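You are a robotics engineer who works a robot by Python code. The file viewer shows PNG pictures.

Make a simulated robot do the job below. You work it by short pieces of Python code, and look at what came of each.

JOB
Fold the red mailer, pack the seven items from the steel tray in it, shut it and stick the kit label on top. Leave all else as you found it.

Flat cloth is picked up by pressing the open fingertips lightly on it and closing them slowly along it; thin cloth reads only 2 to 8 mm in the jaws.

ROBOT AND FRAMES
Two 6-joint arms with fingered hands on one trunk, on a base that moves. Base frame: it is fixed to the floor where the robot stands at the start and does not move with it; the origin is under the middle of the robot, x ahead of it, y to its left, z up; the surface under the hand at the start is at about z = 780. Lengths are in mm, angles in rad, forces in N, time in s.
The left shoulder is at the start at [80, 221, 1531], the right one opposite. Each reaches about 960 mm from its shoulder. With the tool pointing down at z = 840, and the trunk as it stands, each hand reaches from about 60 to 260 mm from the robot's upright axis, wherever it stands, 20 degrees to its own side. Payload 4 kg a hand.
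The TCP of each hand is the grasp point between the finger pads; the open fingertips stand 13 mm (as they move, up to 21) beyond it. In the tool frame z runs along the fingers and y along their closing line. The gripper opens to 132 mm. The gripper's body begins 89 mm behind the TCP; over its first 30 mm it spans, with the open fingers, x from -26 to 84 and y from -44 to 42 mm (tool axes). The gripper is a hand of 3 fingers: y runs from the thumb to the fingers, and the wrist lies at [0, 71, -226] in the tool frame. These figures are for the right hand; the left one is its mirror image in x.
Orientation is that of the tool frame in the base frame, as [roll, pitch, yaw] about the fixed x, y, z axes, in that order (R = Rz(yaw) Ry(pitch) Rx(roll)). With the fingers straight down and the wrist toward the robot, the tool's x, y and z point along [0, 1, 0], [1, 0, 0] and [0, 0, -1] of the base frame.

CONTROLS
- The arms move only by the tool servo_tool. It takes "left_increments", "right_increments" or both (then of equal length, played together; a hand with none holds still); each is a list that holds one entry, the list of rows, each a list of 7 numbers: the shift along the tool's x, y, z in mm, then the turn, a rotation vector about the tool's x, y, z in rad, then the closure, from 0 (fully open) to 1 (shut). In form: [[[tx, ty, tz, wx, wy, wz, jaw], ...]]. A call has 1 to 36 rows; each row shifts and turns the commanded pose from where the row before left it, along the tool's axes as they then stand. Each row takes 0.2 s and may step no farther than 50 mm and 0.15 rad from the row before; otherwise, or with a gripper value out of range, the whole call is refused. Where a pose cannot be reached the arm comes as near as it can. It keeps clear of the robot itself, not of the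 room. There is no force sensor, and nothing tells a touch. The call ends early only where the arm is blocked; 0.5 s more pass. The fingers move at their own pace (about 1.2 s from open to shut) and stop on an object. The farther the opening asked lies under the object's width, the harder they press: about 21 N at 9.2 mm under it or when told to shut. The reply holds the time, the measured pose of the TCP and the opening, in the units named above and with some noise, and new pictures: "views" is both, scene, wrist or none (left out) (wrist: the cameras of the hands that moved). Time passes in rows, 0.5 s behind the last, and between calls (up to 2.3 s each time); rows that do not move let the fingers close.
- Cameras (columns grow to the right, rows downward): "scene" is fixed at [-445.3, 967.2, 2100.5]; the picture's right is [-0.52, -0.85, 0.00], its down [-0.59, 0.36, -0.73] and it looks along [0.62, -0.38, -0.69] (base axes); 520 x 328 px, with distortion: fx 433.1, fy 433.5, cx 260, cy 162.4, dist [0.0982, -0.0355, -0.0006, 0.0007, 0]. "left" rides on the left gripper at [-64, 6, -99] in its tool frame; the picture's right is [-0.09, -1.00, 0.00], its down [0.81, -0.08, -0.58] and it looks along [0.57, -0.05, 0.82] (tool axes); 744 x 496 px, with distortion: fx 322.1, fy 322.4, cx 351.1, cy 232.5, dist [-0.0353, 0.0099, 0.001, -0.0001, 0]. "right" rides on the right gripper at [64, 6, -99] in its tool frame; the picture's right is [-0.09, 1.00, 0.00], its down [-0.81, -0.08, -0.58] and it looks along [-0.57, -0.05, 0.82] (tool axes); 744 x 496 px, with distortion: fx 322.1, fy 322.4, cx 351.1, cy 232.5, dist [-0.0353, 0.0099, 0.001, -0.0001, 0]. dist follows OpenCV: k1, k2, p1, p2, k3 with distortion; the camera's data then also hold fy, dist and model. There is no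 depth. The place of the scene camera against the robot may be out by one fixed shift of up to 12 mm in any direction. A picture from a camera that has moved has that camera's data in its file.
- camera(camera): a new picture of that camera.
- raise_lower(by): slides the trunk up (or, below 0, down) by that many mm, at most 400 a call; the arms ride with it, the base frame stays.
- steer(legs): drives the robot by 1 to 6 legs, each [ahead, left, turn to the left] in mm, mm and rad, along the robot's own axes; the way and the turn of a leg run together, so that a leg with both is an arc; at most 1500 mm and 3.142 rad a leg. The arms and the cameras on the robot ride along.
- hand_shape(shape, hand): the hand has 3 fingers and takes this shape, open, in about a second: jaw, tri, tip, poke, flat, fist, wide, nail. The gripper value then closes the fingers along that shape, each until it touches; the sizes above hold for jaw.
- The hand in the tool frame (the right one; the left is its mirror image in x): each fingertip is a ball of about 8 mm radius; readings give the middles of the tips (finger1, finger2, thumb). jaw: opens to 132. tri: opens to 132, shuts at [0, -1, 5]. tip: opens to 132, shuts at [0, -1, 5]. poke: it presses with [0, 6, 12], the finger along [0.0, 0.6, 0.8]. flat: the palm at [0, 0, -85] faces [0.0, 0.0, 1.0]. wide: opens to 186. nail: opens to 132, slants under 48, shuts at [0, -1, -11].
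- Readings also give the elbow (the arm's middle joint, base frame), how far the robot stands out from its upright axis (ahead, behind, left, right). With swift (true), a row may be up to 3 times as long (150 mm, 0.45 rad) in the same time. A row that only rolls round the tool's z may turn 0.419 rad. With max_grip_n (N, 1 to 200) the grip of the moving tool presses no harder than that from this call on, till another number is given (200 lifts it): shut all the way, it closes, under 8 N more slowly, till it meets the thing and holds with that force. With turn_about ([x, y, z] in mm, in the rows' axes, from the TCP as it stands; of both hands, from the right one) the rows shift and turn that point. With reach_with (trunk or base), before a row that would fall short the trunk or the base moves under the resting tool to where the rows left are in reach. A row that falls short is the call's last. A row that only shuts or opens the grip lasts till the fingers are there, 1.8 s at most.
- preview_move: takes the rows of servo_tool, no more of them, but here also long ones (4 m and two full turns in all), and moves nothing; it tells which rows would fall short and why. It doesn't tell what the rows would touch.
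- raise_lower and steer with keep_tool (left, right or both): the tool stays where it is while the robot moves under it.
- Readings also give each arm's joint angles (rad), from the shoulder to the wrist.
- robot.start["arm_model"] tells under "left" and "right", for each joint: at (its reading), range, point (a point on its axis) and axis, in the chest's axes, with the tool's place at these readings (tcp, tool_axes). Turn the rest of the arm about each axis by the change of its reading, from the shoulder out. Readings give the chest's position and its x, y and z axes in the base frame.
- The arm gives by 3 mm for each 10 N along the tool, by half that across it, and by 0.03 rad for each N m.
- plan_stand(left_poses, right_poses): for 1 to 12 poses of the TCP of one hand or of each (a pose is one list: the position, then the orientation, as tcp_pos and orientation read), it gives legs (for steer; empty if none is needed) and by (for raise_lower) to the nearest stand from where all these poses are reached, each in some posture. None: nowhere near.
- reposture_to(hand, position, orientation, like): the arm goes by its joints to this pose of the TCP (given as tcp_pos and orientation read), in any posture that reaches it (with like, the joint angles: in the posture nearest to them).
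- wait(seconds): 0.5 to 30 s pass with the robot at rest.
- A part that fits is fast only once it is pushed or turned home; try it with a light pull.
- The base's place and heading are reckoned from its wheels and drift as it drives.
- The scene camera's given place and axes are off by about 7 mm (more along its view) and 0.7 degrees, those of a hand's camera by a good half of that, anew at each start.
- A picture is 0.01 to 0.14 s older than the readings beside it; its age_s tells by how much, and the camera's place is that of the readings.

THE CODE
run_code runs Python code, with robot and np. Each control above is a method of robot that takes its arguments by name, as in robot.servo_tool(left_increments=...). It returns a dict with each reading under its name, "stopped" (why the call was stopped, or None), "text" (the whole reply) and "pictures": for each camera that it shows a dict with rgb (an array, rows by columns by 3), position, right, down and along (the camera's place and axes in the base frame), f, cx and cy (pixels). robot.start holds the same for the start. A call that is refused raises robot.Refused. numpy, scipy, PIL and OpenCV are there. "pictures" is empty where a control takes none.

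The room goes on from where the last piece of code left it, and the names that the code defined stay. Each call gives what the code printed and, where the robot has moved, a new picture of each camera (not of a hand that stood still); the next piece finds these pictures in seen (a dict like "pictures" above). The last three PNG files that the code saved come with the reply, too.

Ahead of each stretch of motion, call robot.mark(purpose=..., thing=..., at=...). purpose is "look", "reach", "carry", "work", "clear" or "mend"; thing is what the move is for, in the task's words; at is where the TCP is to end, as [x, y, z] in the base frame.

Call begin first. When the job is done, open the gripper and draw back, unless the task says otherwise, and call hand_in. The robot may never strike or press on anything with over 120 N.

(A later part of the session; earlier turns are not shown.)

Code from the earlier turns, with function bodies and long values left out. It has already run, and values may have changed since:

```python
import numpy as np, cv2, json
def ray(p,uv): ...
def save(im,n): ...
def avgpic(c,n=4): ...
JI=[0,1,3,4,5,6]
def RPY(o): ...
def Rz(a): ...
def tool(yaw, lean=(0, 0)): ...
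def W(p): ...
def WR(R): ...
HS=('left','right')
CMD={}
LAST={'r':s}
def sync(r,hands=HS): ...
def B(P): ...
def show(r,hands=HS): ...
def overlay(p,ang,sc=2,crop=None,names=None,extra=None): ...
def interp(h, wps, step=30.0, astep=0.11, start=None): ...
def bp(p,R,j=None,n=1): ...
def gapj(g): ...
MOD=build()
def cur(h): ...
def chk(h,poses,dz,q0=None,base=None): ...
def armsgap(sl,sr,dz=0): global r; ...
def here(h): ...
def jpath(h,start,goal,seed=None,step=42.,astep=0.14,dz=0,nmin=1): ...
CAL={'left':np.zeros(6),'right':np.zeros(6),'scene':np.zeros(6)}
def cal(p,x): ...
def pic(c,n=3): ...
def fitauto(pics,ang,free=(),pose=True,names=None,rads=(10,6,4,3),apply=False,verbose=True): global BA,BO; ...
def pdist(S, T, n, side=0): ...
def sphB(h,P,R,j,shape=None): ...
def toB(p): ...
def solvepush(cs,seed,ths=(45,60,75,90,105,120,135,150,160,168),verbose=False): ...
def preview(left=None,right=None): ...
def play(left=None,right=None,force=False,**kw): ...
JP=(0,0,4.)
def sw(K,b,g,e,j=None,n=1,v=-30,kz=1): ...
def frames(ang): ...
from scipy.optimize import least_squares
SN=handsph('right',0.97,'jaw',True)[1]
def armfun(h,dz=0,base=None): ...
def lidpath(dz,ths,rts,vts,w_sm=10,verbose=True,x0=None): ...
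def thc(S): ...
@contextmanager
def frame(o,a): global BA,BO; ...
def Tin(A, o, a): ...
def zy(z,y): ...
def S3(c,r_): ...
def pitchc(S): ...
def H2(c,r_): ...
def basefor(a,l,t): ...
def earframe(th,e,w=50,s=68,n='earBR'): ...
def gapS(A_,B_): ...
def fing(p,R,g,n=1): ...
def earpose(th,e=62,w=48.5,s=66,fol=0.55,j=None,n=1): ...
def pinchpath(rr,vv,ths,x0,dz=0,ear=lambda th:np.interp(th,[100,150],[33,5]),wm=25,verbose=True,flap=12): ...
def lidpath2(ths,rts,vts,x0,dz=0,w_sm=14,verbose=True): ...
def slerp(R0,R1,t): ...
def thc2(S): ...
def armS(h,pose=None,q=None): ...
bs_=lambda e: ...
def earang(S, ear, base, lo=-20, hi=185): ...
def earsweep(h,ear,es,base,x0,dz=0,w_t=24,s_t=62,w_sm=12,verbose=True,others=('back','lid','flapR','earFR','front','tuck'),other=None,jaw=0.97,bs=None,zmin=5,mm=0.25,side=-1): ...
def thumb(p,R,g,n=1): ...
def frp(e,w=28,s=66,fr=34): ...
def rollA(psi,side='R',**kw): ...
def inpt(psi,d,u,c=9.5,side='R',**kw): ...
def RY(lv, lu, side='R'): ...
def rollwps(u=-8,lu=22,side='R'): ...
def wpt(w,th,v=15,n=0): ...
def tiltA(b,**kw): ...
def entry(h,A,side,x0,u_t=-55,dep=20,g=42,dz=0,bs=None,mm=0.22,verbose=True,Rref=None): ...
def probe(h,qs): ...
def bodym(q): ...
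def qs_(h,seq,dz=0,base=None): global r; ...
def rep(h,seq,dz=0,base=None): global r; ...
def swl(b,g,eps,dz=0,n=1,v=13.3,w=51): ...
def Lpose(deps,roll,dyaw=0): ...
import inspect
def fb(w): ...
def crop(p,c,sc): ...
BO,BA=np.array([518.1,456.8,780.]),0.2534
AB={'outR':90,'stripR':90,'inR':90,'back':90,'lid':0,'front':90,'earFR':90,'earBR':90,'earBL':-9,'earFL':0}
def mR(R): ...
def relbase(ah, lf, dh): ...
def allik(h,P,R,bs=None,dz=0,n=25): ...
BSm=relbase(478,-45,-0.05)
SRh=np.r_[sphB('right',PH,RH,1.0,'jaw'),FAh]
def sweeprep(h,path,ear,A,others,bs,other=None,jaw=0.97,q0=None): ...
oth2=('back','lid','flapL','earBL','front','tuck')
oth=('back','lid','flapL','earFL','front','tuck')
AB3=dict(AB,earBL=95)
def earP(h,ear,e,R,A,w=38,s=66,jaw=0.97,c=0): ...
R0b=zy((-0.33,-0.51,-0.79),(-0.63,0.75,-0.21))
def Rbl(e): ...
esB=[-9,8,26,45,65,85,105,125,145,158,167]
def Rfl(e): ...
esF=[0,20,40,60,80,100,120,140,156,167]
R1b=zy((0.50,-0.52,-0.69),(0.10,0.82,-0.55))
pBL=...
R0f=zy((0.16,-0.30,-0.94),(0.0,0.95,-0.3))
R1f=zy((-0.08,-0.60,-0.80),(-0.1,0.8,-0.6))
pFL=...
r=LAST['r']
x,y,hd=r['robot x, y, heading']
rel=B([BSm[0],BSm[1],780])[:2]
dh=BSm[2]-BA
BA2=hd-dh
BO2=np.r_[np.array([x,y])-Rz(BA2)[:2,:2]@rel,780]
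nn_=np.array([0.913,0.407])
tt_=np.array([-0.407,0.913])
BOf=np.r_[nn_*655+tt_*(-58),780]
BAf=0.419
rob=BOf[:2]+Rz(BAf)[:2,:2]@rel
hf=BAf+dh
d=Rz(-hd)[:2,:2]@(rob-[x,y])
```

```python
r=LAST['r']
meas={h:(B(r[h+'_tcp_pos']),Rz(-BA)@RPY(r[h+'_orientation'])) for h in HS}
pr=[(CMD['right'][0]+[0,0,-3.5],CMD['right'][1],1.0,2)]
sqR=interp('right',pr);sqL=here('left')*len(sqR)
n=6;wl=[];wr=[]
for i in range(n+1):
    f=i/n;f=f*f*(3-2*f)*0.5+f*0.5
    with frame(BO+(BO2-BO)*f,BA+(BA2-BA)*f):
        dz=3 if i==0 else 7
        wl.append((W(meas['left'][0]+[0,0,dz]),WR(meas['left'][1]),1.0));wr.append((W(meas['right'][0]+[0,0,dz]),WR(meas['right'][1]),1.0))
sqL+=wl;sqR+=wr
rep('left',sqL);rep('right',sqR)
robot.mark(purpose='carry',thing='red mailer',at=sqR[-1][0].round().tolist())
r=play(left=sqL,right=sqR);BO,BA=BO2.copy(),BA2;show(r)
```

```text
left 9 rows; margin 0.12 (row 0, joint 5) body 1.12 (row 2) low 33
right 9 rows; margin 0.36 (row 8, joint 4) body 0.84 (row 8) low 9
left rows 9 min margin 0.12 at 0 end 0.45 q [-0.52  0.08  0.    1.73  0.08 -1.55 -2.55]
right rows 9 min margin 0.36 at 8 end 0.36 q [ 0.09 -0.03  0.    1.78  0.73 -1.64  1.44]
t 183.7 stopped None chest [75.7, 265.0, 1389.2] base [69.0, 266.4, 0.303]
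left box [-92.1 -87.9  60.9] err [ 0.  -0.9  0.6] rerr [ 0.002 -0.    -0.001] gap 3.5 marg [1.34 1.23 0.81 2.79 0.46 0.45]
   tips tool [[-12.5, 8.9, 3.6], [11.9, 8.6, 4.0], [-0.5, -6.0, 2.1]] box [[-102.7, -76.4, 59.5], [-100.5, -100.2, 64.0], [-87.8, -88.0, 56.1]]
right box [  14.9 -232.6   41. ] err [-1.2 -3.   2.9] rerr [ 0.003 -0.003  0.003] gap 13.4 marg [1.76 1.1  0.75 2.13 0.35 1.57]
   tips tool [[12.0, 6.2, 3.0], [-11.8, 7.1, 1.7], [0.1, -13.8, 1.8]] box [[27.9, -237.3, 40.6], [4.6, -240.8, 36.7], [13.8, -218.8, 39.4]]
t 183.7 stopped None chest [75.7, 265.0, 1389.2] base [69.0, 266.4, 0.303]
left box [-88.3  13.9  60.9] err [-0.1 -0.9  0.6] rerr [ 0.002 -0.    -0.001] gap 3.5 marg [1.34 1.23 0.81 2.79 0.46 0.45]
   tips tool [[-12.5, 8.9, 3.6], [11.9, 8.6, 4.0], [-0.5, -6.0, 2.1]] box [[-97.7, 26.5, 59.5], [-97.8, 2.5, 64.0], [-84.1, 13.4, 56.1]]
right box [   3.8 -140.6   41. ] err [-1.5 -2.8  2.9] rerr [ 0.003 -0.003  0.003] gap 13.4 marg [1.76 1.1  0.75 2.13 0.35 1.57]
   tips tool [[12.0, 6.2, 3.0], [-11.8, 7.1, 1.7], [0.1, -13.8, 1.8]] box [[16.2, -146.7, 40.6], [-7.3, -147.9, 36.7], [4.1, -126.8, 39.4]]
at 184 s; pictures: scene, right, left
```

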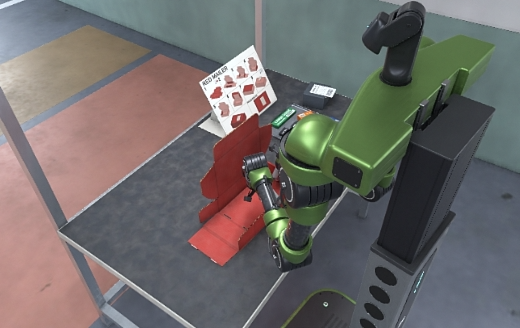

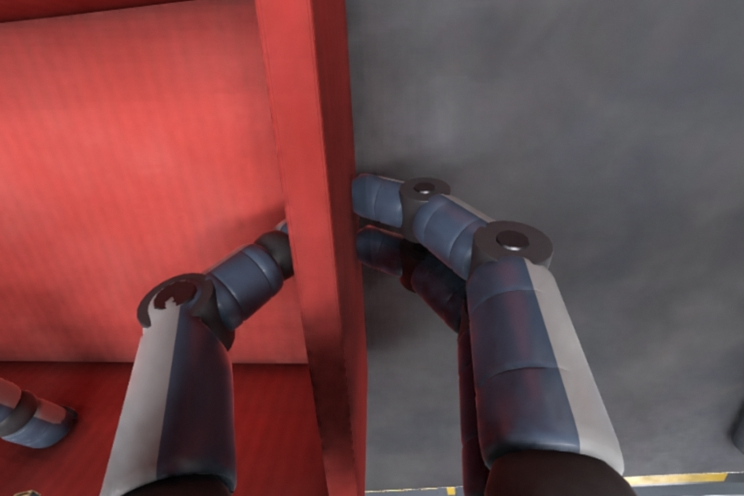

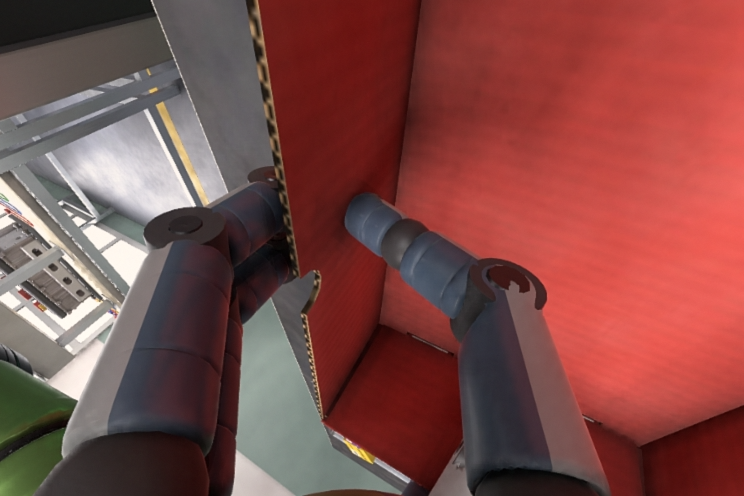

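```python
x0,y0,h0=LAST['r']['robot x, y, heading']
cmdB={h:toB((CMD[h][0],CMD[h][1],1)) for h in HS}
robot.mark(purpose='carry',thing='red mailer',at=(BOf+Rz(BAf)@np.array([4,-140,41.])).round().tolist())
r=robot.steer(legs=[[31.8,-201.9,0.066]])
x1,y1,h1=r['robot x, y, heading'];Rd=Rz(h1-h0)
BO=np.r_[np.array([x1,y1])+Rd[:2,:2]@(BO[:2]-[x0,y0]),780];BA=BA+h1-h0;print(BO,BA)
for h in HS: CMD[h]=(W(cmdB[h][0]),WR(cmdB[h][1]))
show(r)
ps=pic('scene',4);pl_=pic('left',2);pr_=pic('right',2)
A21=fitauto([ps],dict(AB,dz=7),free=('lid','earBL','dz'),rads=(10,8,6,4,3))
save(overlay(ps,A21,4),'s.png')
```

```text
[633.586 214.773 780.   ] 0.418
t 185.8 stopped None chest [173.1, 86.1, 1389.8] base [171.4, 84.8, 0.368]
left box [-91.2  17.   60.1] err [-3.   2.2 -0.2] rerr [ 0.002  0.002 -0.003] gap 4.3 marg [1.34 1.23 0.82 2.79 0.46 0.45]
   tips tool [[-12.5, 8.9, 3.6], [11.9, 8.6, 4.0], [-0.5, -6.0, 2.1]] box [[-100.6, 29.6, 58.7], [-100.8, 5.6, 63.2], [-87.0, 16.5, 55.3]]
right box [  -0.5 -138.2   38.4] err [-5.7 -0.4  0.3] rerr [ 0.004 -0.002  0.003] gap 13.3 marg [1.76 1.1  0.76 2.13 0.35 1.57]
   tips tool [[12.0, 6.2, 3.0], [-11.8, 7.1, 1.7], [0.1, -13.8, 1.8]] box [[11.9, -144.2, 38.0], [-11.6, -145.4, 34.1], [-0.2, -124.3, 36.8]]
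fit BO [632.9 209.8 780. ] BA 0.4063 {'lid': -1.4, 'earBL': -9.7, 'dz': -0.3} n [214] med 0.31
at 186 s; pictures: scene, right, left
```

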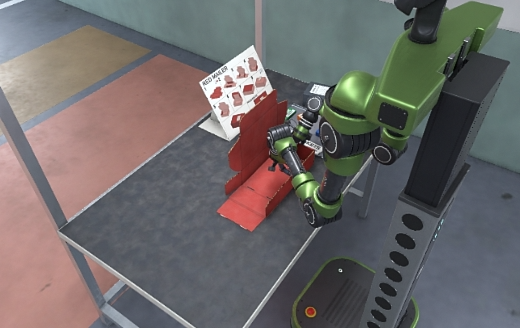

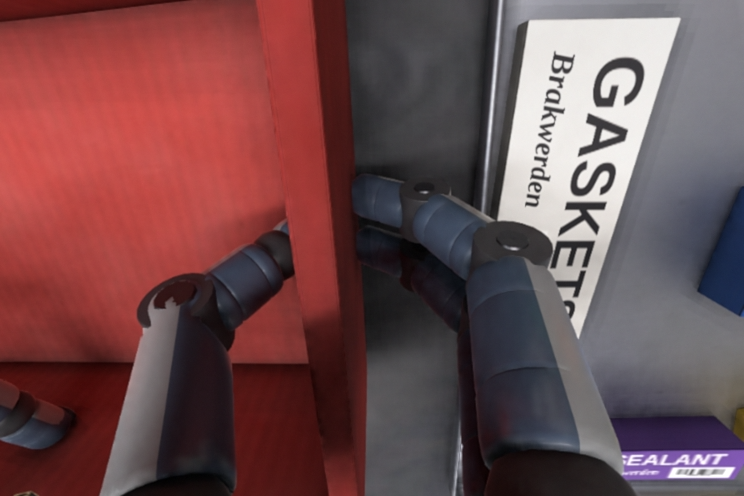

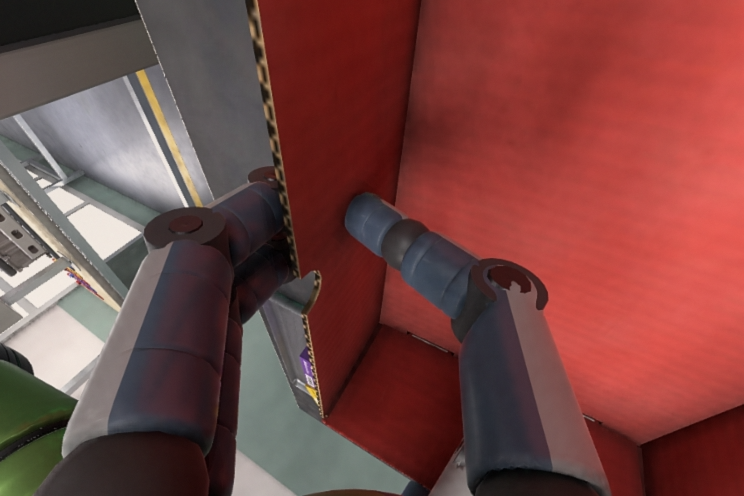

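```python
sync(r)
wl=[(CMD['left'][0]+[0,0,-6.5],CMD['left'][1],1.0,1),(CMD['left'][0]+[0,0,-6.5],CMD['left'][1],gapj(30),1)]
wr=[(CMD['right'][0]+[0,0,-6.5],CMD['right'][1],1.0,1),(CMD['right'][0]+[0,0,-6.5],CMD['right'][1],gapj(36),1)]
robot.mark(purpose='carry',thing='red mailer',at=wr[-1][0].round().tolist())
r=play(left=interp('left',wl),right=interp('right',wr));show(r)
ps=pic('scene',4);pl_=pic('left',4);pr_=pic('right',2)
A21=fitauto([ps],AB,free=('lid','earBL'),rads=(10,8,6,4,3))
A21=fitauto([pl_,pr_],AB,free=(),rads=(14,10,8,6,4,3))
save(overlay(pl_,AB,2),'l.png');save(overlay(pr_,AB,2),'r.png')
save(np.vstack([crop(pl_,(370,305,480,375),8),crop(pl_,(560,385,670,455),8)]),'s.png')
```

```text
left rows 2 min margin 0.45 at 0 end 0.45 q [-0.52  0.08  0.    1.71  0.07 -1.53 -2.55]
right rows 2 min margin 0.37 at 0 end 0.37 q [ 0.11 -0.04  0.    1.78  0.73 -1.64  1.41]
t 187.3 stopped None chest [171.7, 85.9, 1389.2] base [171.3, 84.9, 0.368]
left box [-90.6  18.4  54.1] err [0.6 1.4 0.5] rerr [-0.001 -0.001  0.001] gap 29.5 marg [1.34 1.23 0.83 2.79 0.47 0.45]
   tips tool [[-12.7, 22.9, 4.9], [12.4, 23.3, 5.0], [0.2, -24.7, 3.7]] box [[-112.9, 32.4, 58.2], [-113.5, 7.9, 63.5], [-70.9, 14.9, 39.2]]
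right box [   0.4 -137.4   33. ] err [0.9 0.8 1.1] rerr [-0.002 -0.001 -0.   ] gap 35.4 marg [1.76 1.1  0.77 2.13 0.37 1.58]
   tips tool [[11.4, 25.1, 5.1], [-12.1, 24.8, 4.8], [-0.1, -27.1, 2.9]] box [[12.9, -162.3, 30.3], [-10.1, -162.2, 25.6], [0.6, -110.2, 30.3]]
t 187.3 stopped None chest [171.7, 85.9, 1389.2] base [171.3, 84.9, 0.368]
left box [-90.6  18.4  54.1] err [0.6 1.4 0.5] rerr [-0.001 -0.001  0.001] gap 29.5 marg [1.34 1.23 0.83 2.79 0.47 0.45]
   tips tool [[-12.7, 22.9, 4.9], [12.4, 23.3, 5.0], [0.2, -24.7, 3.7]] box [[-112.9, 32.4, 58.2], [-113.5, 7.9, 63.5], [-70.9, 14.9, 39.2]]
right box [   0.4 -137.4   33. ] err [0.9 0.8 1.1] rerr [-0.002 -0.001 -0.   ] gap 35.4 marg [1.76 1.1  0.77 2.13 0.37 1.58]
   tips tool [[11.4, 25.1, 5.1], [-12.1, 24.8, 4.8], [-0.1, -27.1, 2.9]] box [[12.9, -162.3, 30.3], [-10.1, -162.2, 25.6], [0.6, -110.2, 30.3]]
fit BO [634.8 210.7 780. ] BA 0.3920 {'lid': 0.5, 'earBL': -9.9} n [222] med 0.23
fit BO [634.8 206.8 780. ] BA 0.3974 {} n [4, 33] med 0.03
at 187 s; pictures: scene, right, left, l.png, r.png, s.png
```

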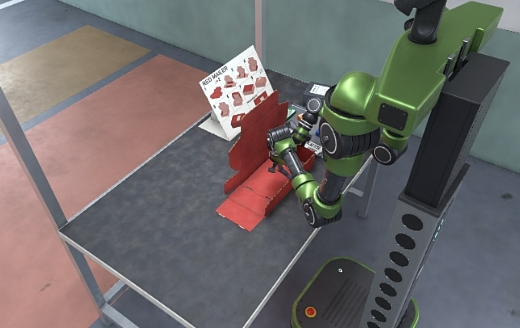

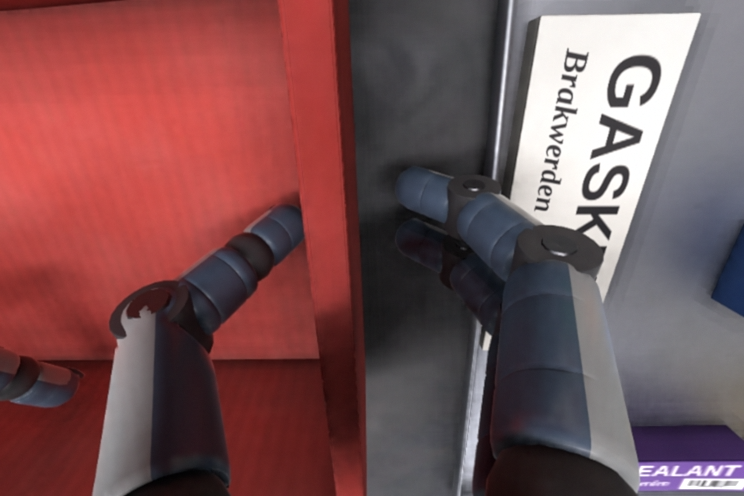

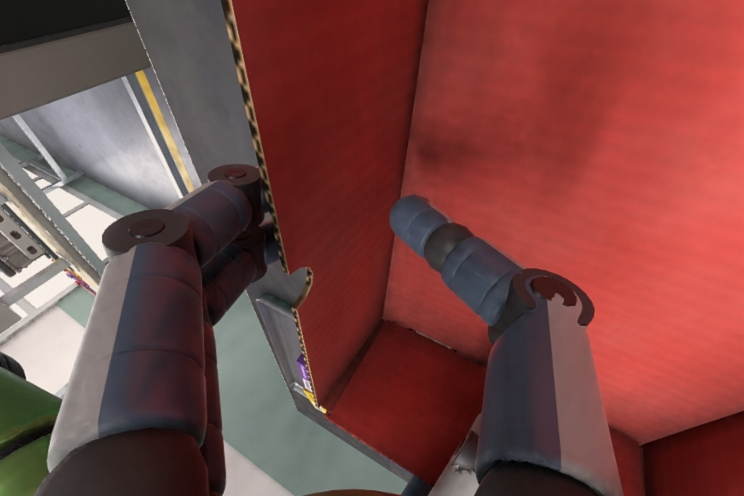

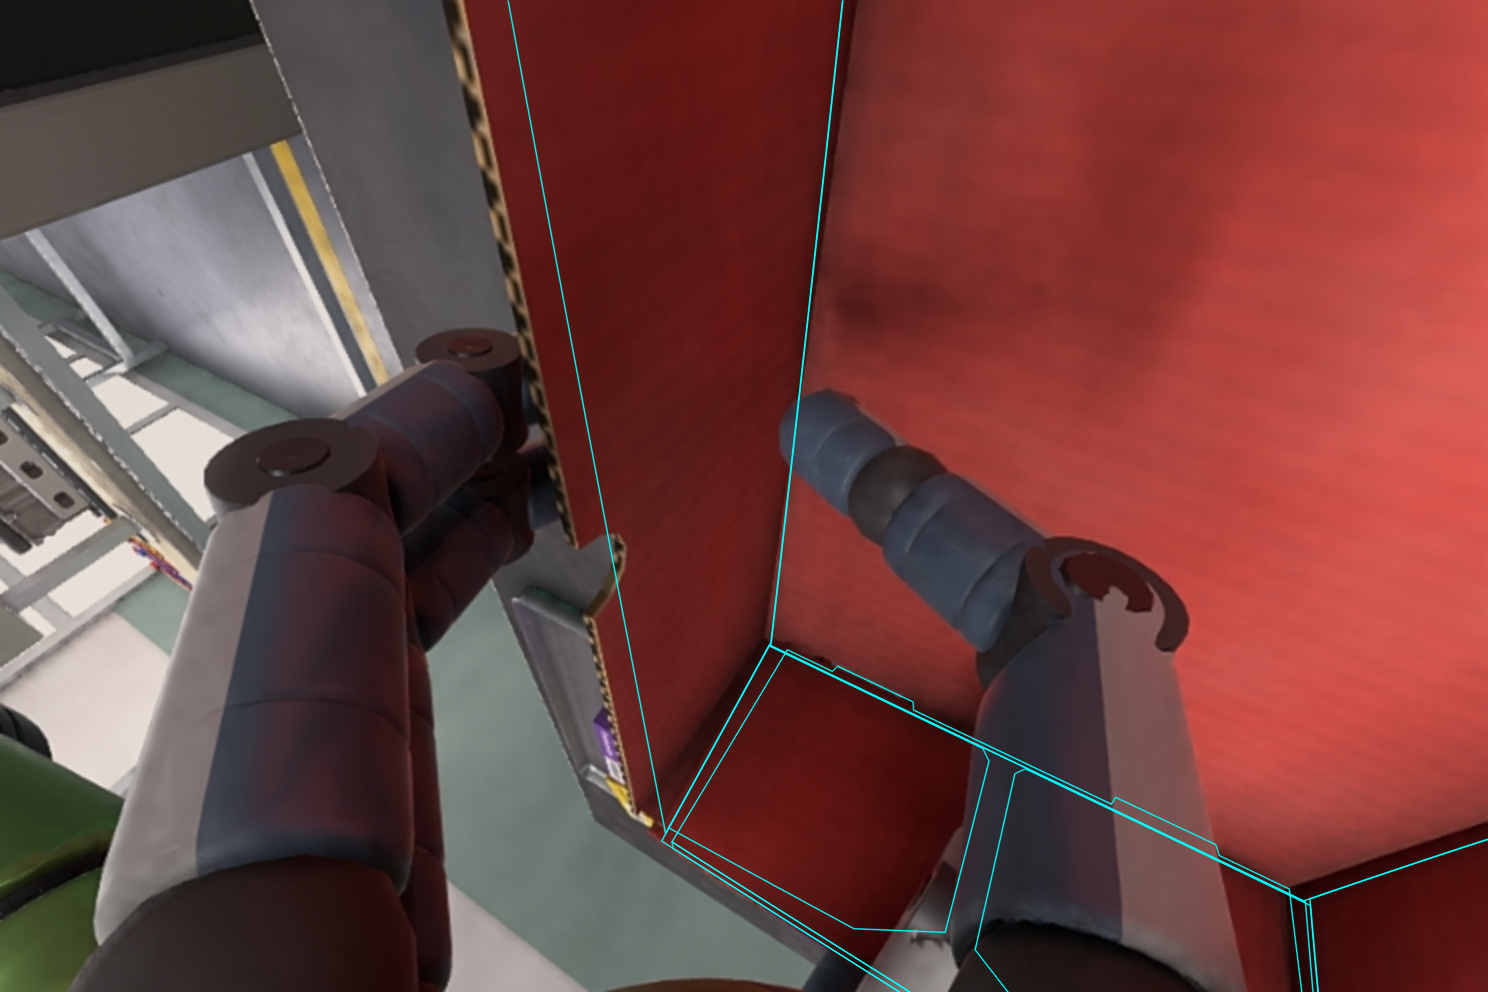

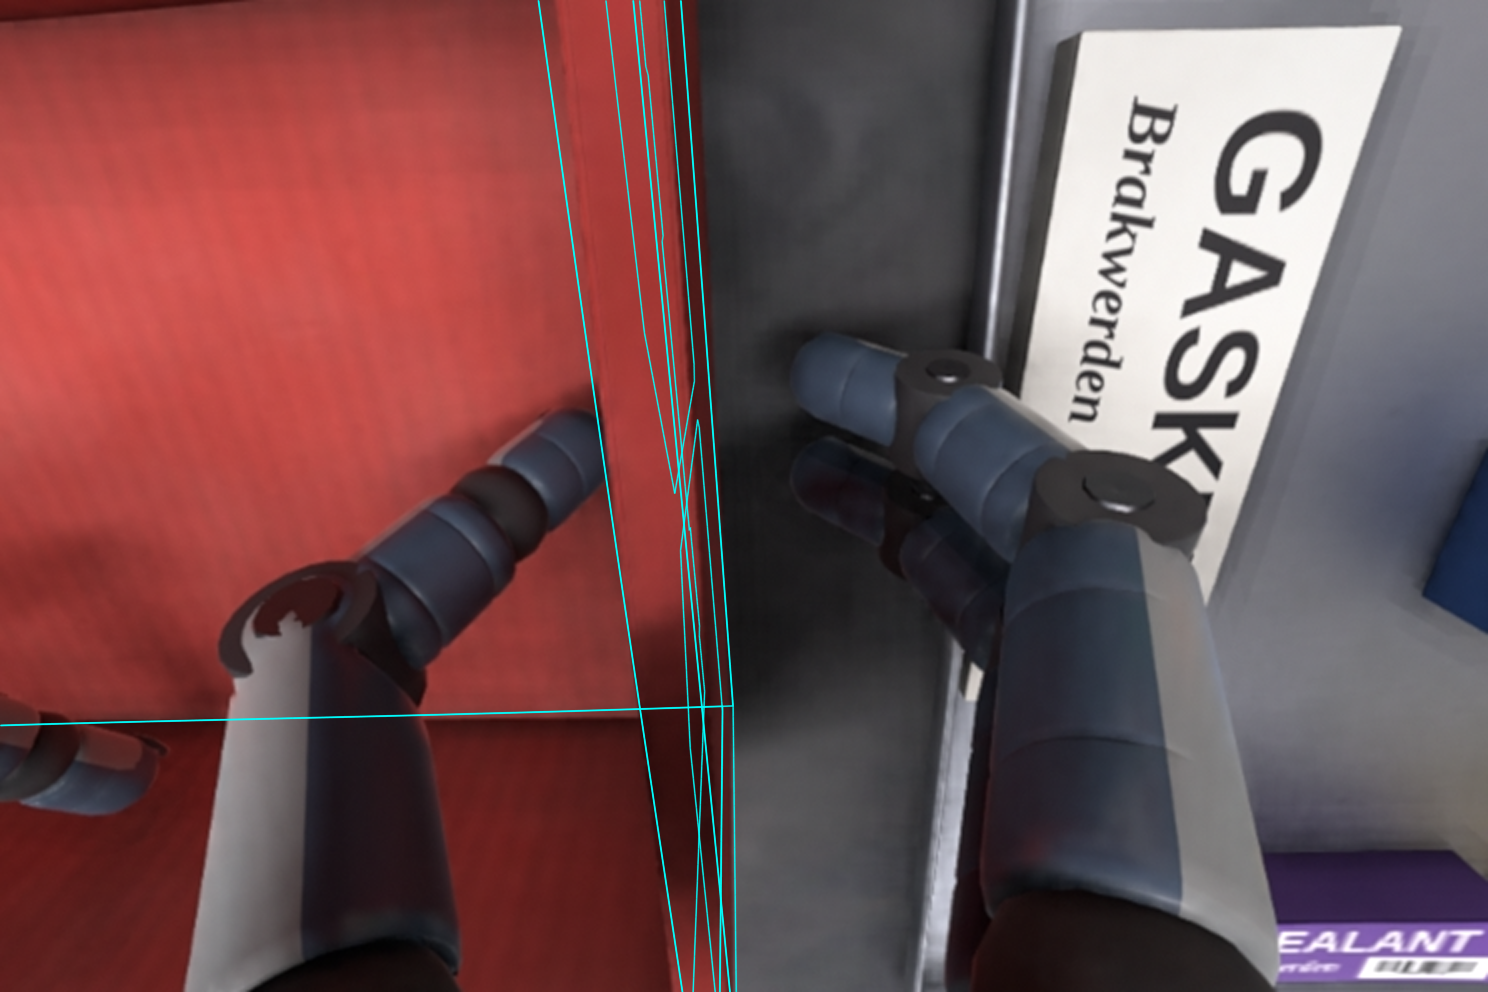

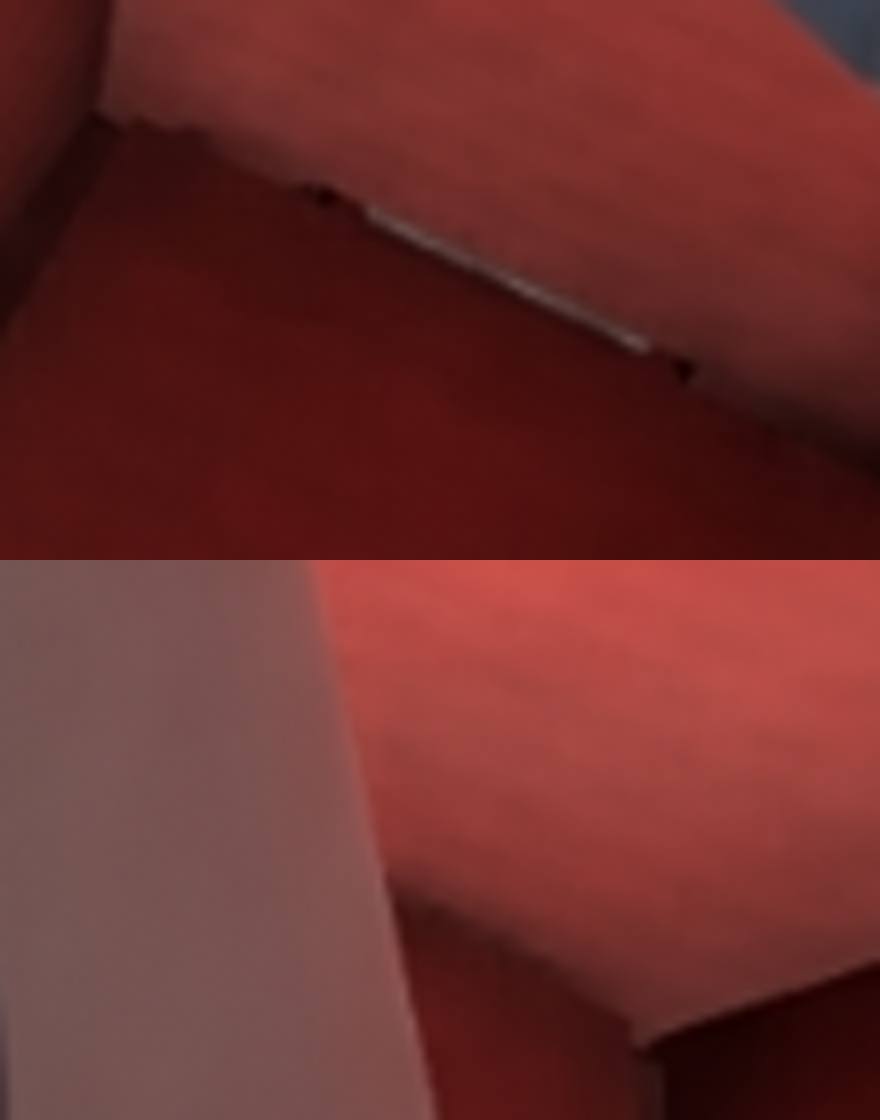

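```python
BO,BA=np.array([634.8,208.5,780.]),0.395
AB['front']=86
AB=fitauto([ps,pl_,pr_],AB,free=('front','back','lid','earBL'),rads=(10,8,6,4,3),apply=True)
sync(r);show(r)
def clear(h,seq,A,skip=(),dz=0):
    global r
    r=LAST['r'];T=frames(A);ck=chk(h,seq,dz);f,inv=armfun(h,dz);out=[]
    for p,c in zip(seq,ck):
        S=np.r_[sphB(h,*toB(p)),f(c[2][JI])[3]];best=(999,'','')
        for n in MOD:
            if n in skip: continue
            d=pdist(S,T,n)
            if d.min()<best[0]: best=(int(d.min()),n,(SN+['fa']*6)[d.argmin()])
        out.append(best)
    return out
```

```text
fit BO [638.5 208.4 780. ] BA 0.3968 {'front': 82.2, 'back': 90.6, 'lid': 0.1, 'earBL': -10.2} n [232, 40, 33] med 0.37
t 187.3 stopped None chest [171.7, 85.9, 1389.2] base [171.3, 84.9, 0.368]
left box [-93.1  24.2  54.1] err [0. 0. 0.] rerr [0. 0. 0.] gap 29.5 marg [1.34 1.23 0.83 2.79 0.47 0.45]
   tips tool [[-12.7, 22.9, 4.9], [12.4, 23.3, 5.0], [0.2, -24.7, 3.7]] box [[-115.7, 37.8, 58.2], [-115.7, 13.2, 63.5], [-73.3, 21.2, 39.2]]
right box [   1.2 -129.5   33. ] err [0. 0. 0.] rerr [0. 0. 0.] gap 35.4 marg [1.76 1.1  0.77 2.13 0.37 1.58]
   tips tool [[11.4, 25.1, 5.1], [-12.1, 24.8, 4.8], [-0.1, -27.1, 2.9]] box [[14.3, -154.2, 30.3], [-8.8, -154.7, 25.6], [0.8, -102.4, 30.3]]
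at 187 s; pictures: none, as the robot has not moved
```

```python
obs=[(pl_,'base',(-91.5,-131),H2(772,643),1.0),(pl_,'base',(92,-131),H2(1280,893),1.0)]
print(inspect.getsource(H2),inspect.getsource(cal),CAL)
save(overlay(pl_,AB,2),'l.png');save(overlay(pr_,AB,2),'r.png');save(overlay(ps,AB,5,crop=(200,80,340,245)),'s.png')
```

```text
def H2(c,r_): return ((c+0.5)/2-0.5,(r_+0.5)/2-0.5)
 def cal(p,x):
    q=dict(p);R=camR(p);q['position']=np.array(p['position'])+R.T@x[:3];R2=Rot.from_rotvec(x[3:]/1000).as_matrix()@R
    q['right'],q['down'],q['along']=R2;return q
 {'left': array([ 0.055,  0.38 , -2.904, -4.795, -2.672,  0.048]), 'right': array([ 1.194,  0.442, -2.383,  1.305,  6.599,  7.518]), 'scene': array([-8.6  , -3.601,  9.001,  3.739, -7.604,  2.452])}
at 187 s; pictures: l.png, r.png, s.png
```

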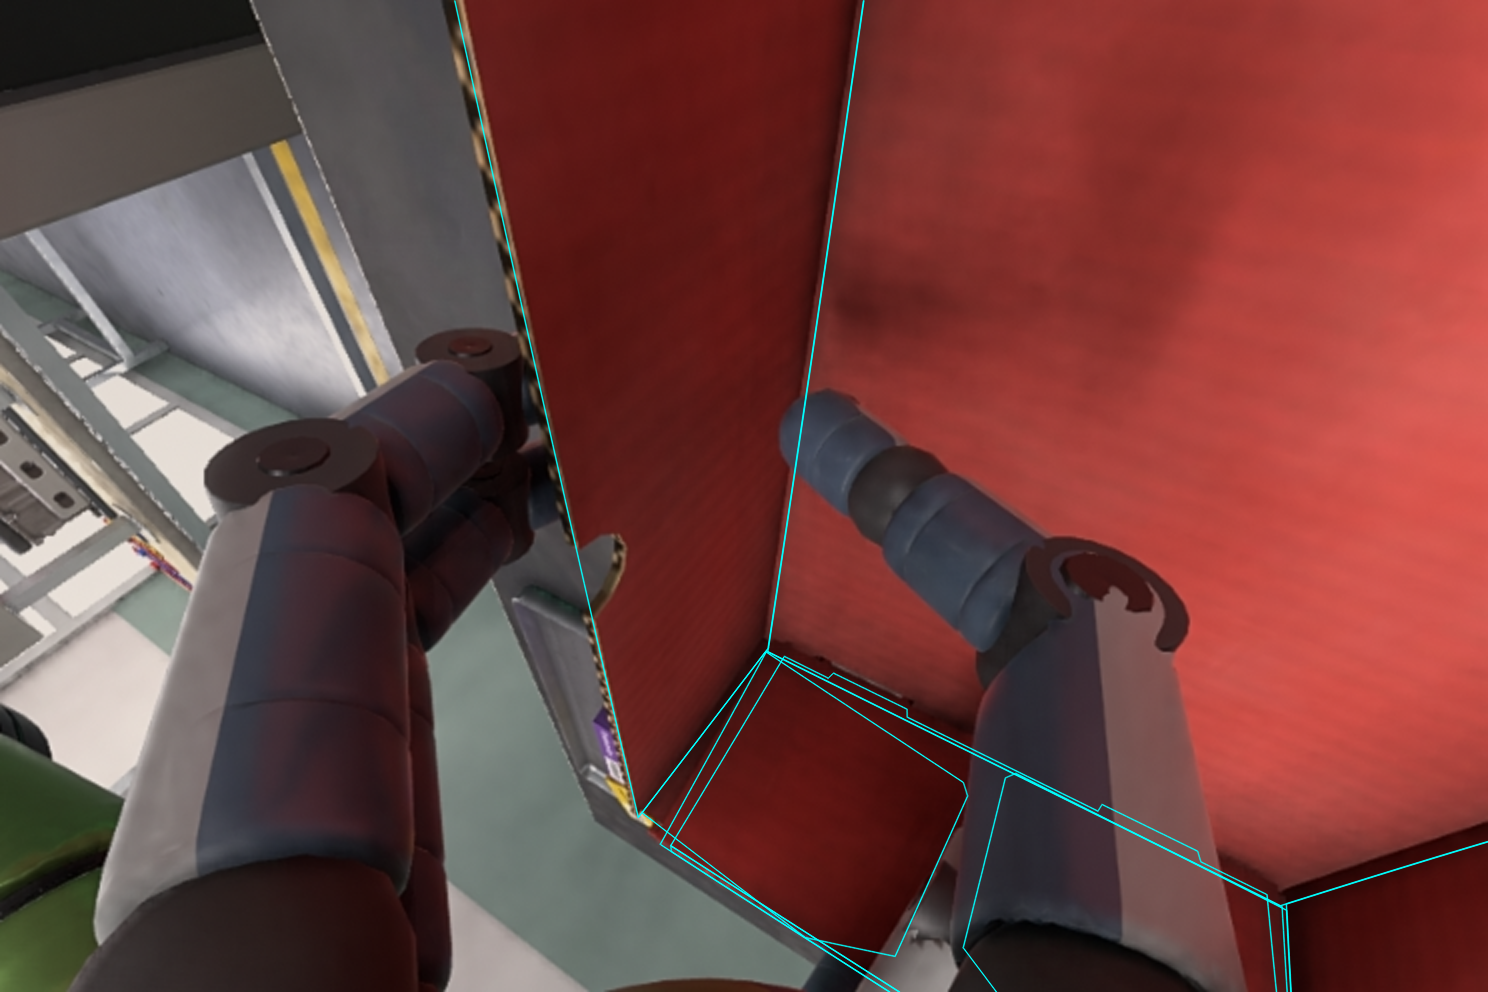

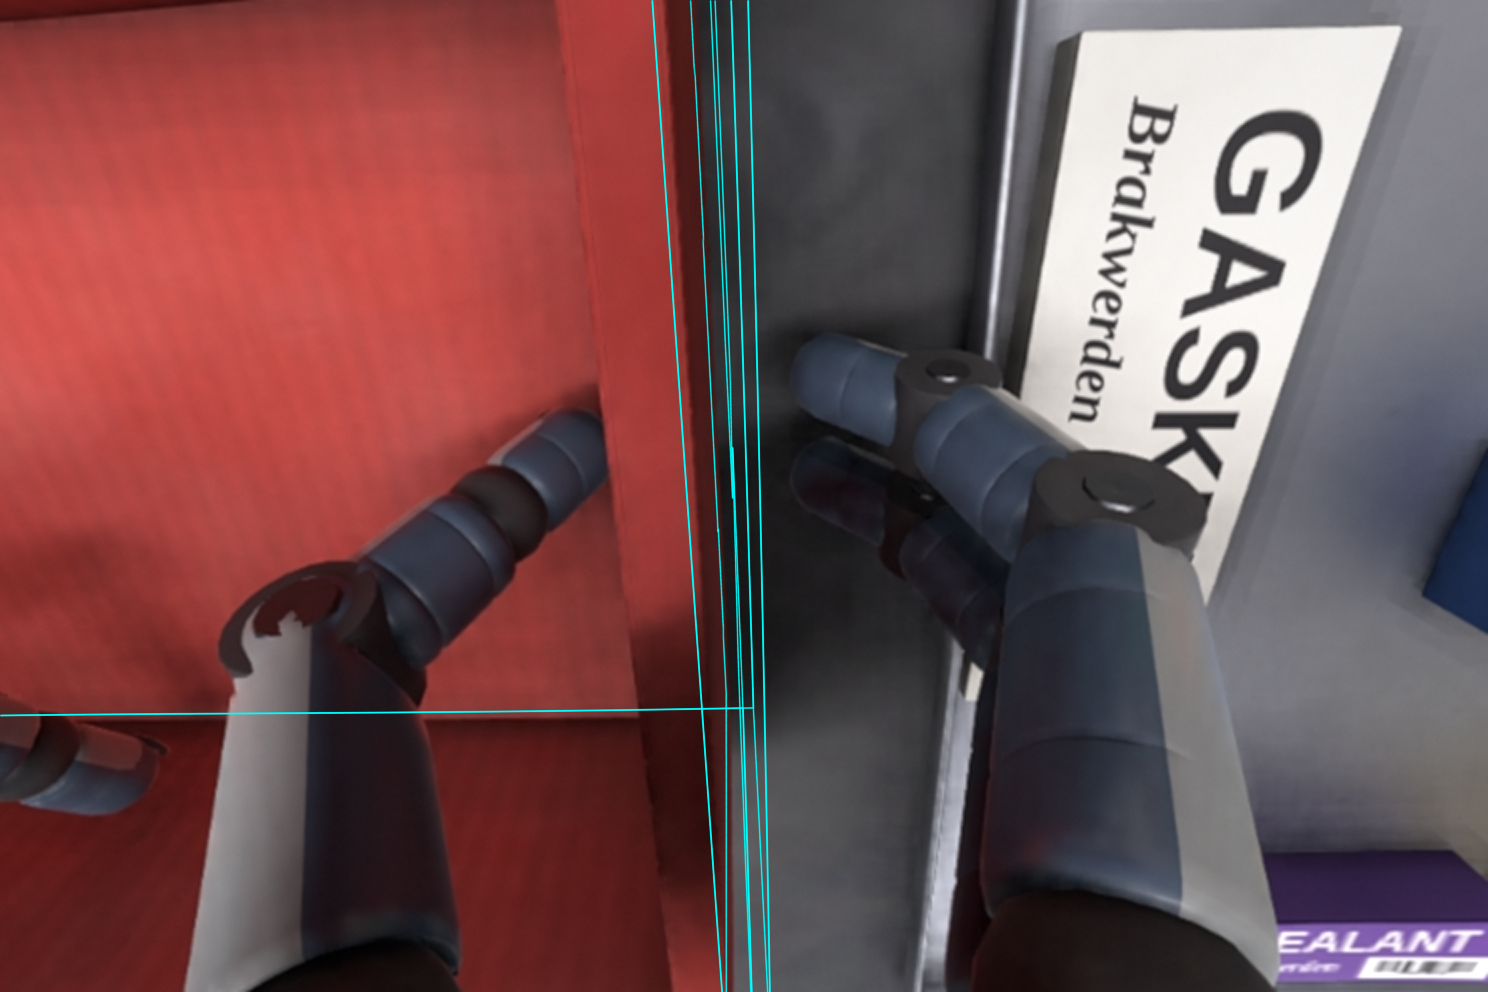

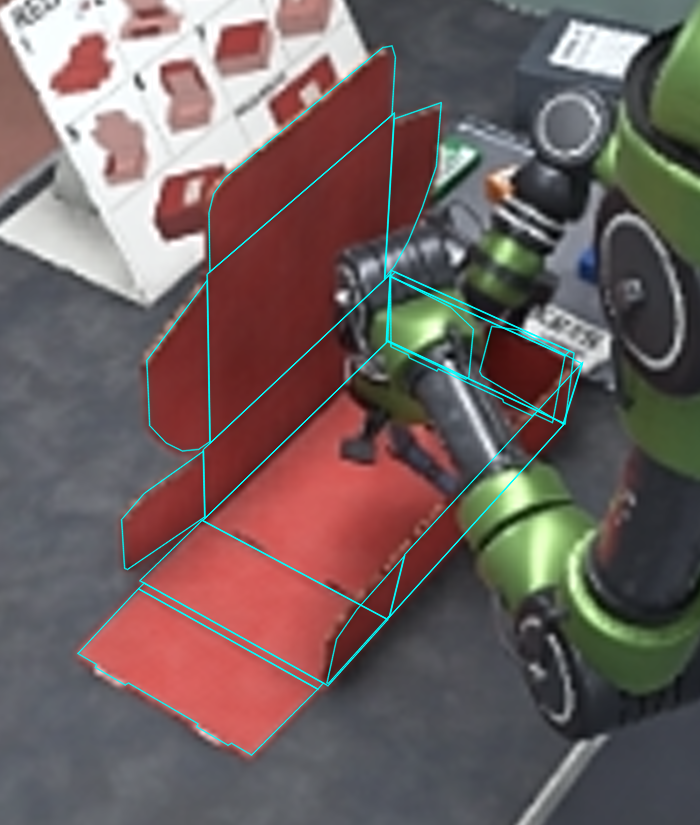

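```python
def fitl(obs,ang,free=(),pose=True,apply=False,verbose=True):
    # obs: (pic,panel,uv1,uv2,off,[px,...]) image points lying on that model line
    global BO,BA
    x0=np.r_[[BO[0],BO[1],BA*100] if pose else [],[ang.get(n,0) for n in free]]
    def un(x):
        if pose: o=np.array([x[0],x[1],BO[2]]);a=x[2]/100;y=x[3:]
        else: o,a,y=BO,BA,x
        A=dict(ang);A.update(dict(zip(free,y)));return o,a,A
    def res(x):
        o,a,A=un(x);T=frames(A);out=[]
        for p,n,a1,a2,off,pxs in obs:
            R,t=T[n];P1=o+Rz(a)@(R@np.r_[a1,off]+t);P2=o+Rz(a)@(R@np.r_[a2,off]+t);c=np.array(p['position'])
            nr=np.cross(P1-c,P2-c);nr/=np.linalg.norm(nr)
            for px in pxs:
                d=np.ravel(ray(p,np.array(px,float)));out.append(d@nr/np.linalg.norm(d)*p['f'])
        return np.r_[out,(x-x0)*0.02]
    so=least_squares(res,x0,loss='soft_l1');o,a,A=un(so.x)
    if verbose: print('BO',o.round(1),'BA %.4f'%a,{n:round(A[n],1) for n in free},'res',res(so.x)[:-len(x0)].round(1))
    if apply: BO,BA=o,a
    return A
obs=[(pl_,'base',(-92,-100),(-92,100),1,[H2(772,643),H2(800,440),H2(835,130)]),
     (pl_,'base',(-92,-131),(92,-131),1,[H2(800,650),H2(940,715),H2(1282,893)]),
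     (pl_,'base',(92,-100),(92,100),1,[H2(1282,893),H2(1480,825)]),
     (pl_,'front',(-174.5,-100),(-174.5,100),1,[H2(470,10),H2(575,540),H2(638,810)]),
     (pr_,'base',(-92,-100),(-92,100),1,[H2(440,718),H2(630,717),H2(200,722)]),
     (pr_,'inR',(-80,-230.5),(80,-230.5),-1,[H2(558,10),H2(603,400),H2(670,960)]),
     (pr_,'base',(92,-100),(92,100),1,[H2(10,22),H2(200,2)])]
A22=fitl(obs,AB,free=('front',))
```

```text
BO [633.3 213.3 780. ] BA 0.3946 {'front': np.float64(84.9)} res [ 4.5  4.3  0.5  0.2 -1.1  2.6 -0.5 -1.3  0.7 -2.  -0.1  0.6  0.3 -0.6 -0.4  0.1  0.4 -8.7 -8.9]
at 187 s; pictures: none, as the robot has not moved
```

```python
SCOFF=np.array([-1.3,2.2,0])
def pic(c,n=3):
    p=avgpic(c,n);q=cal(p,CAL[c]);q['cam']=c
    if c=='scene': q['position']=q['position']+SCOFF
    return q
BO,BA=np.array([633.5,212.8,780.]),0.394
AB.update({'front':85,'back':90,'lid':0,'earBL':-10})
r=LAST['r'];PL,RL=cur('left')[:2];PR,RR=cur('right')[:2];print(PL,PR)
def pose(p,R,j): w=bp(p,R,j);return (w[0],w[1],w[2])
# left: up, then round to the back ear
sL=interp('left',[bp(PL+[-2,3,25],RL,gapj(34)),bp(PL+[-2,15,70],RL,gapj(34))],step=40)
gL=pose((105,300,95),R0b,0.97)
sL+=jpath('left',sL[-1],gL,seed=[0.3,0.3,0,1.1,1.1,-1.5,2.0],step=45,astep=0.148)
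sL+=interp('left',[bp((132,262,48),R0b,0.97),bp((141,232,34),R0b,0.97)],start=sL[-1],step=40)
# right: up, then over to the front wall
RH=tool(180,(3,0));PH=np.array([-97,-18,48.])-RH@np.array(JP)
sR=interp('right',[bp(PR+[0,0,40],RR,gapj(38)),bp(PR+[-15,0,90],RR,gapj(40))],step=45)
gR=pose(PH+[0,-10,75],RH,gapj(44))
sR+=jpath('right',sR[-1],gR,seed=[-0.59,-0.31,0,2.07,-0.42,-1.1,-2.54],step=45,astep=0.148)
sR+=interp('right',[bp(PH+[0,0,35],RH,gapj(44)),bp(PH,RH,gapj(30),2)],start=sR[-1],step=40)
rep('left',sL);rep('right',sR)
cl=clear('left',sL,AB);cr=clear('right',sR,AB);ag=armsgap(sL,sR)
for i in range(max(len(sL),len(sR))):
    a=min(i,len(sL)-1);b=min(i,len(sR)-1);print(i,B(sL[a][0]).round(),cl[a],'|',B(sR[b][0]).round(),cr[b],int(ag[i]))
```

```text
[-90.199  18.006  54.1  ] [   4.523 -135.52    33.   ]
jpath left 38 [-0.49  0.1   0.    1.9   0.08 -1.74 -2.57] -> [ 0.37  0.53  0.    1.02  1.07 -1.71  2.17]
jpath right 33 [ 0.11 -0.03  0.    2.03  0.76 -1.84  1.6 ] -> [-0.56 -0.27  0.    2.28 -0.36 -1.35 -2.65]
left 44 rows; margin 0.25 (row 43, joint 2) body 0.94 (row 39) low 12
right 40 rows; margin 0.17 (row 2, joint 4) body 0.80 (row 39) low 32
0 [-92.  21.  79.] (9, 'front', 'f101') | [   5. -136.   73.] (12, 'outR', 'f100') 97
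1 [-92.  27. 102.] (14, 'front', 'th00') | [  -3. -136.   98.] (13, 'outR', 'f100') 102
2 [-92.  33. 124.] (22, 'front', 'th00') | [ -10. -136.  123.] (24, 'outR', 'f200') 107
3 [-86.  23. 126.] (27, 'front', 'th00') | [   2. -133.  125.] (26, 'outR', 'f200') 102
4 [-78.  14. 128.] (33, 'front', 'th00') | [  13. -130.  127.] (27, 'outR', 'f200') 97
5 [-68.   6. 130.] (41, 'front', 'f100') | [  24. -125.  131.] (30, 'outR', 'f200') 84
6 [-57.  -1. 133.] (41, 'lid', 'body') | [  33. -118.  136.] (23, 'flapR', 'f100') 66
7 [-44.  -7. 136.] (34, 'lid', 'body') | [  42. -111.  142.] (13, 'lid', 'f100') 48
8 [-30. -12. 139.] (27, 'tuck', 'body') | [  49. -102.  148.] (6, 'lid', 'f100') 29
9 [-14. -15. 142.] (19, 'tuck', 'body') | [ 54. -92. 154.] (0, 'lid', 'f100') 12
10 [  3. -16. 145.] (11, 'tuck', 'body') | [ 58. -81. 161.] (-3, 'lid', 'f100') 2
11 [ 20. -15. 148.] (5, 'tuck', 'body') | [ 60. -69. 167.] (-4, 'lid', 'f100') 2
12 [ 38. -12. 149.] (1, 'tuck', 'body') | [ 60. -57. 172.] (-3, 'lid', 'f100') 0
13 [ 56.  -7. 151.] (-3, 'flapL', 'body') | [ 59. -44. 177.] (-2, 'lid', 'f200') -1
14 [ 74.  -0. 151.] (-9, 'flapL', 'body') | [ 56. -32. 181.] (0, 'lid', 'f200') 4
15 [ 92.   8. 150.] (-15, 'flapL', 'body') | [ 51. -19. 184.] (4, 'lid', 'f200') 4
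16 [109.  18. 149.] (-21, 'flapL', 'body') | [ 45.  -7. 186.] (10, 'lid', 'f200') 23
17 [126.  30. 147.] (-28, 'lid', 'body') | [ 38.   5. 187.] (19, 'lid', 'f200') 29
18 [141.  43. 144.] (-31, 'flapL', 'body') | [ 30.  16. 187.] (29, 'lid', 'f200') 21
19 [154.  58. 140.] (-37, 'flapL', 'body') | [ 20.  26. 186.] (41, 'lid', 'f200') 31
20 [167.  74. 136.] (-42, 'flapL', 'body') | [ 10.  34. 184.] (54, 'lid', 'f200') 44
21 [177.  90. 130.] (-44, 'flapL', 'body') | [ -1.  41. 180.] (68, 'lid', 'f200') 66
22 [186. 107. 124.] (-40, 'flapL', 'body') | [-12.  47. 176.] (83, 'lid', 'f200') 93
23 [193. 124. 118.] (-35, 'flapL', 'body') | [-24.  50. 171.] (92, 'front', 'th20') 119
24 [197. 141. 111.] (-29, 'flapL', 'body') | [-35.  52. 166.] (87, 'front', 'th01') 137
25 [200. 159. 104.] (-20, 'flapL', 'body') | [-45.  52. 160.] (78, 'front', 'th00') 157
26 [201. 175.  98.] (-11, 'flapL', 'body') | [-56.  50. 154.] (66, 'front', 'f100') 174
27 [200. 191.  91.] (-1, 'flapL', 'body') | [-65.  47. 148.] (54, 'front', 'f100') 187
28 [197. 206.  85.] (8, 'flapL', 'body') | [-73.  42. 142.] (45, 'front', 'f100') 199
29 [193. 221.  79.] (19, 'flapL', 'body') | [-81.  35. 137.] (39, 'front', 'f100') 204
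30 [187. 234.  74.] (28, 'flapL', 'body') | [-87.  27. 132.] (34, 'front', 'f100') 213
31 [180. 246.  70.] (37, 'flapL', 'body') | [-92.  17. 129.] (32, 'front', 'f100') 224
32 [172. 256.  67.] (46, 'earBL', 'th11') | [-95.   7. 126.] (31, 'front', 'f100') 229
33 [164. 265.  65.] (45, 'earBL', 'th11') | [-97.  -4. 125.] (31, 'front', 'f100') 230
34 [155. 273.  65.] (44, 'earBL', 'th10') | [-98. -16. 125.] (31, 'front', 'f100') 231
35 [145. 280.  66.] (45, 'earBL', 'th10') | [-97. -28. 127.] (31, 'front', 'f100') 232
36 [136. 286.  69.] (46, 'earBL', 'th01') | [-97. -23. 107.] (19, 'front', 'f100') 229
37 [127. 290.  73.] (49, 'earBL', 'th01') | [-97. -18.  87.] (17, 'front', 'f100') 228
38 [119. 294.  79.] (51, 'earBL', 'th00') | [-97. -18.  69.] (15, 'front', 'f100') 234
39 [112. 297.  86.] (56, 'earBL', 'th00') | [-97. -18.  52.] (13, 'front', 'th00') 240
40 [105. 300.  95.] (62, 'earBL', 'th00') | [-97. -18.  52.] (13, 'front', 'th00') 246
41 [119. 281.  72.] (39, 'earBL', 'th00') | [-97. -18.  52.] (13, 'front', 'th00') 243
42 [132. 262.  48.] (28, 'earBL', 'f200') | [-97. -18.  52.] (13, 'front', 'th00') 243
43 [141. 232.  34.] (8, 'earBL', 'f200') | [-97. -18.  52.] (13, 'front', 'th00') 236
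at 187 s; pictures: none, as the robot has not moved
```

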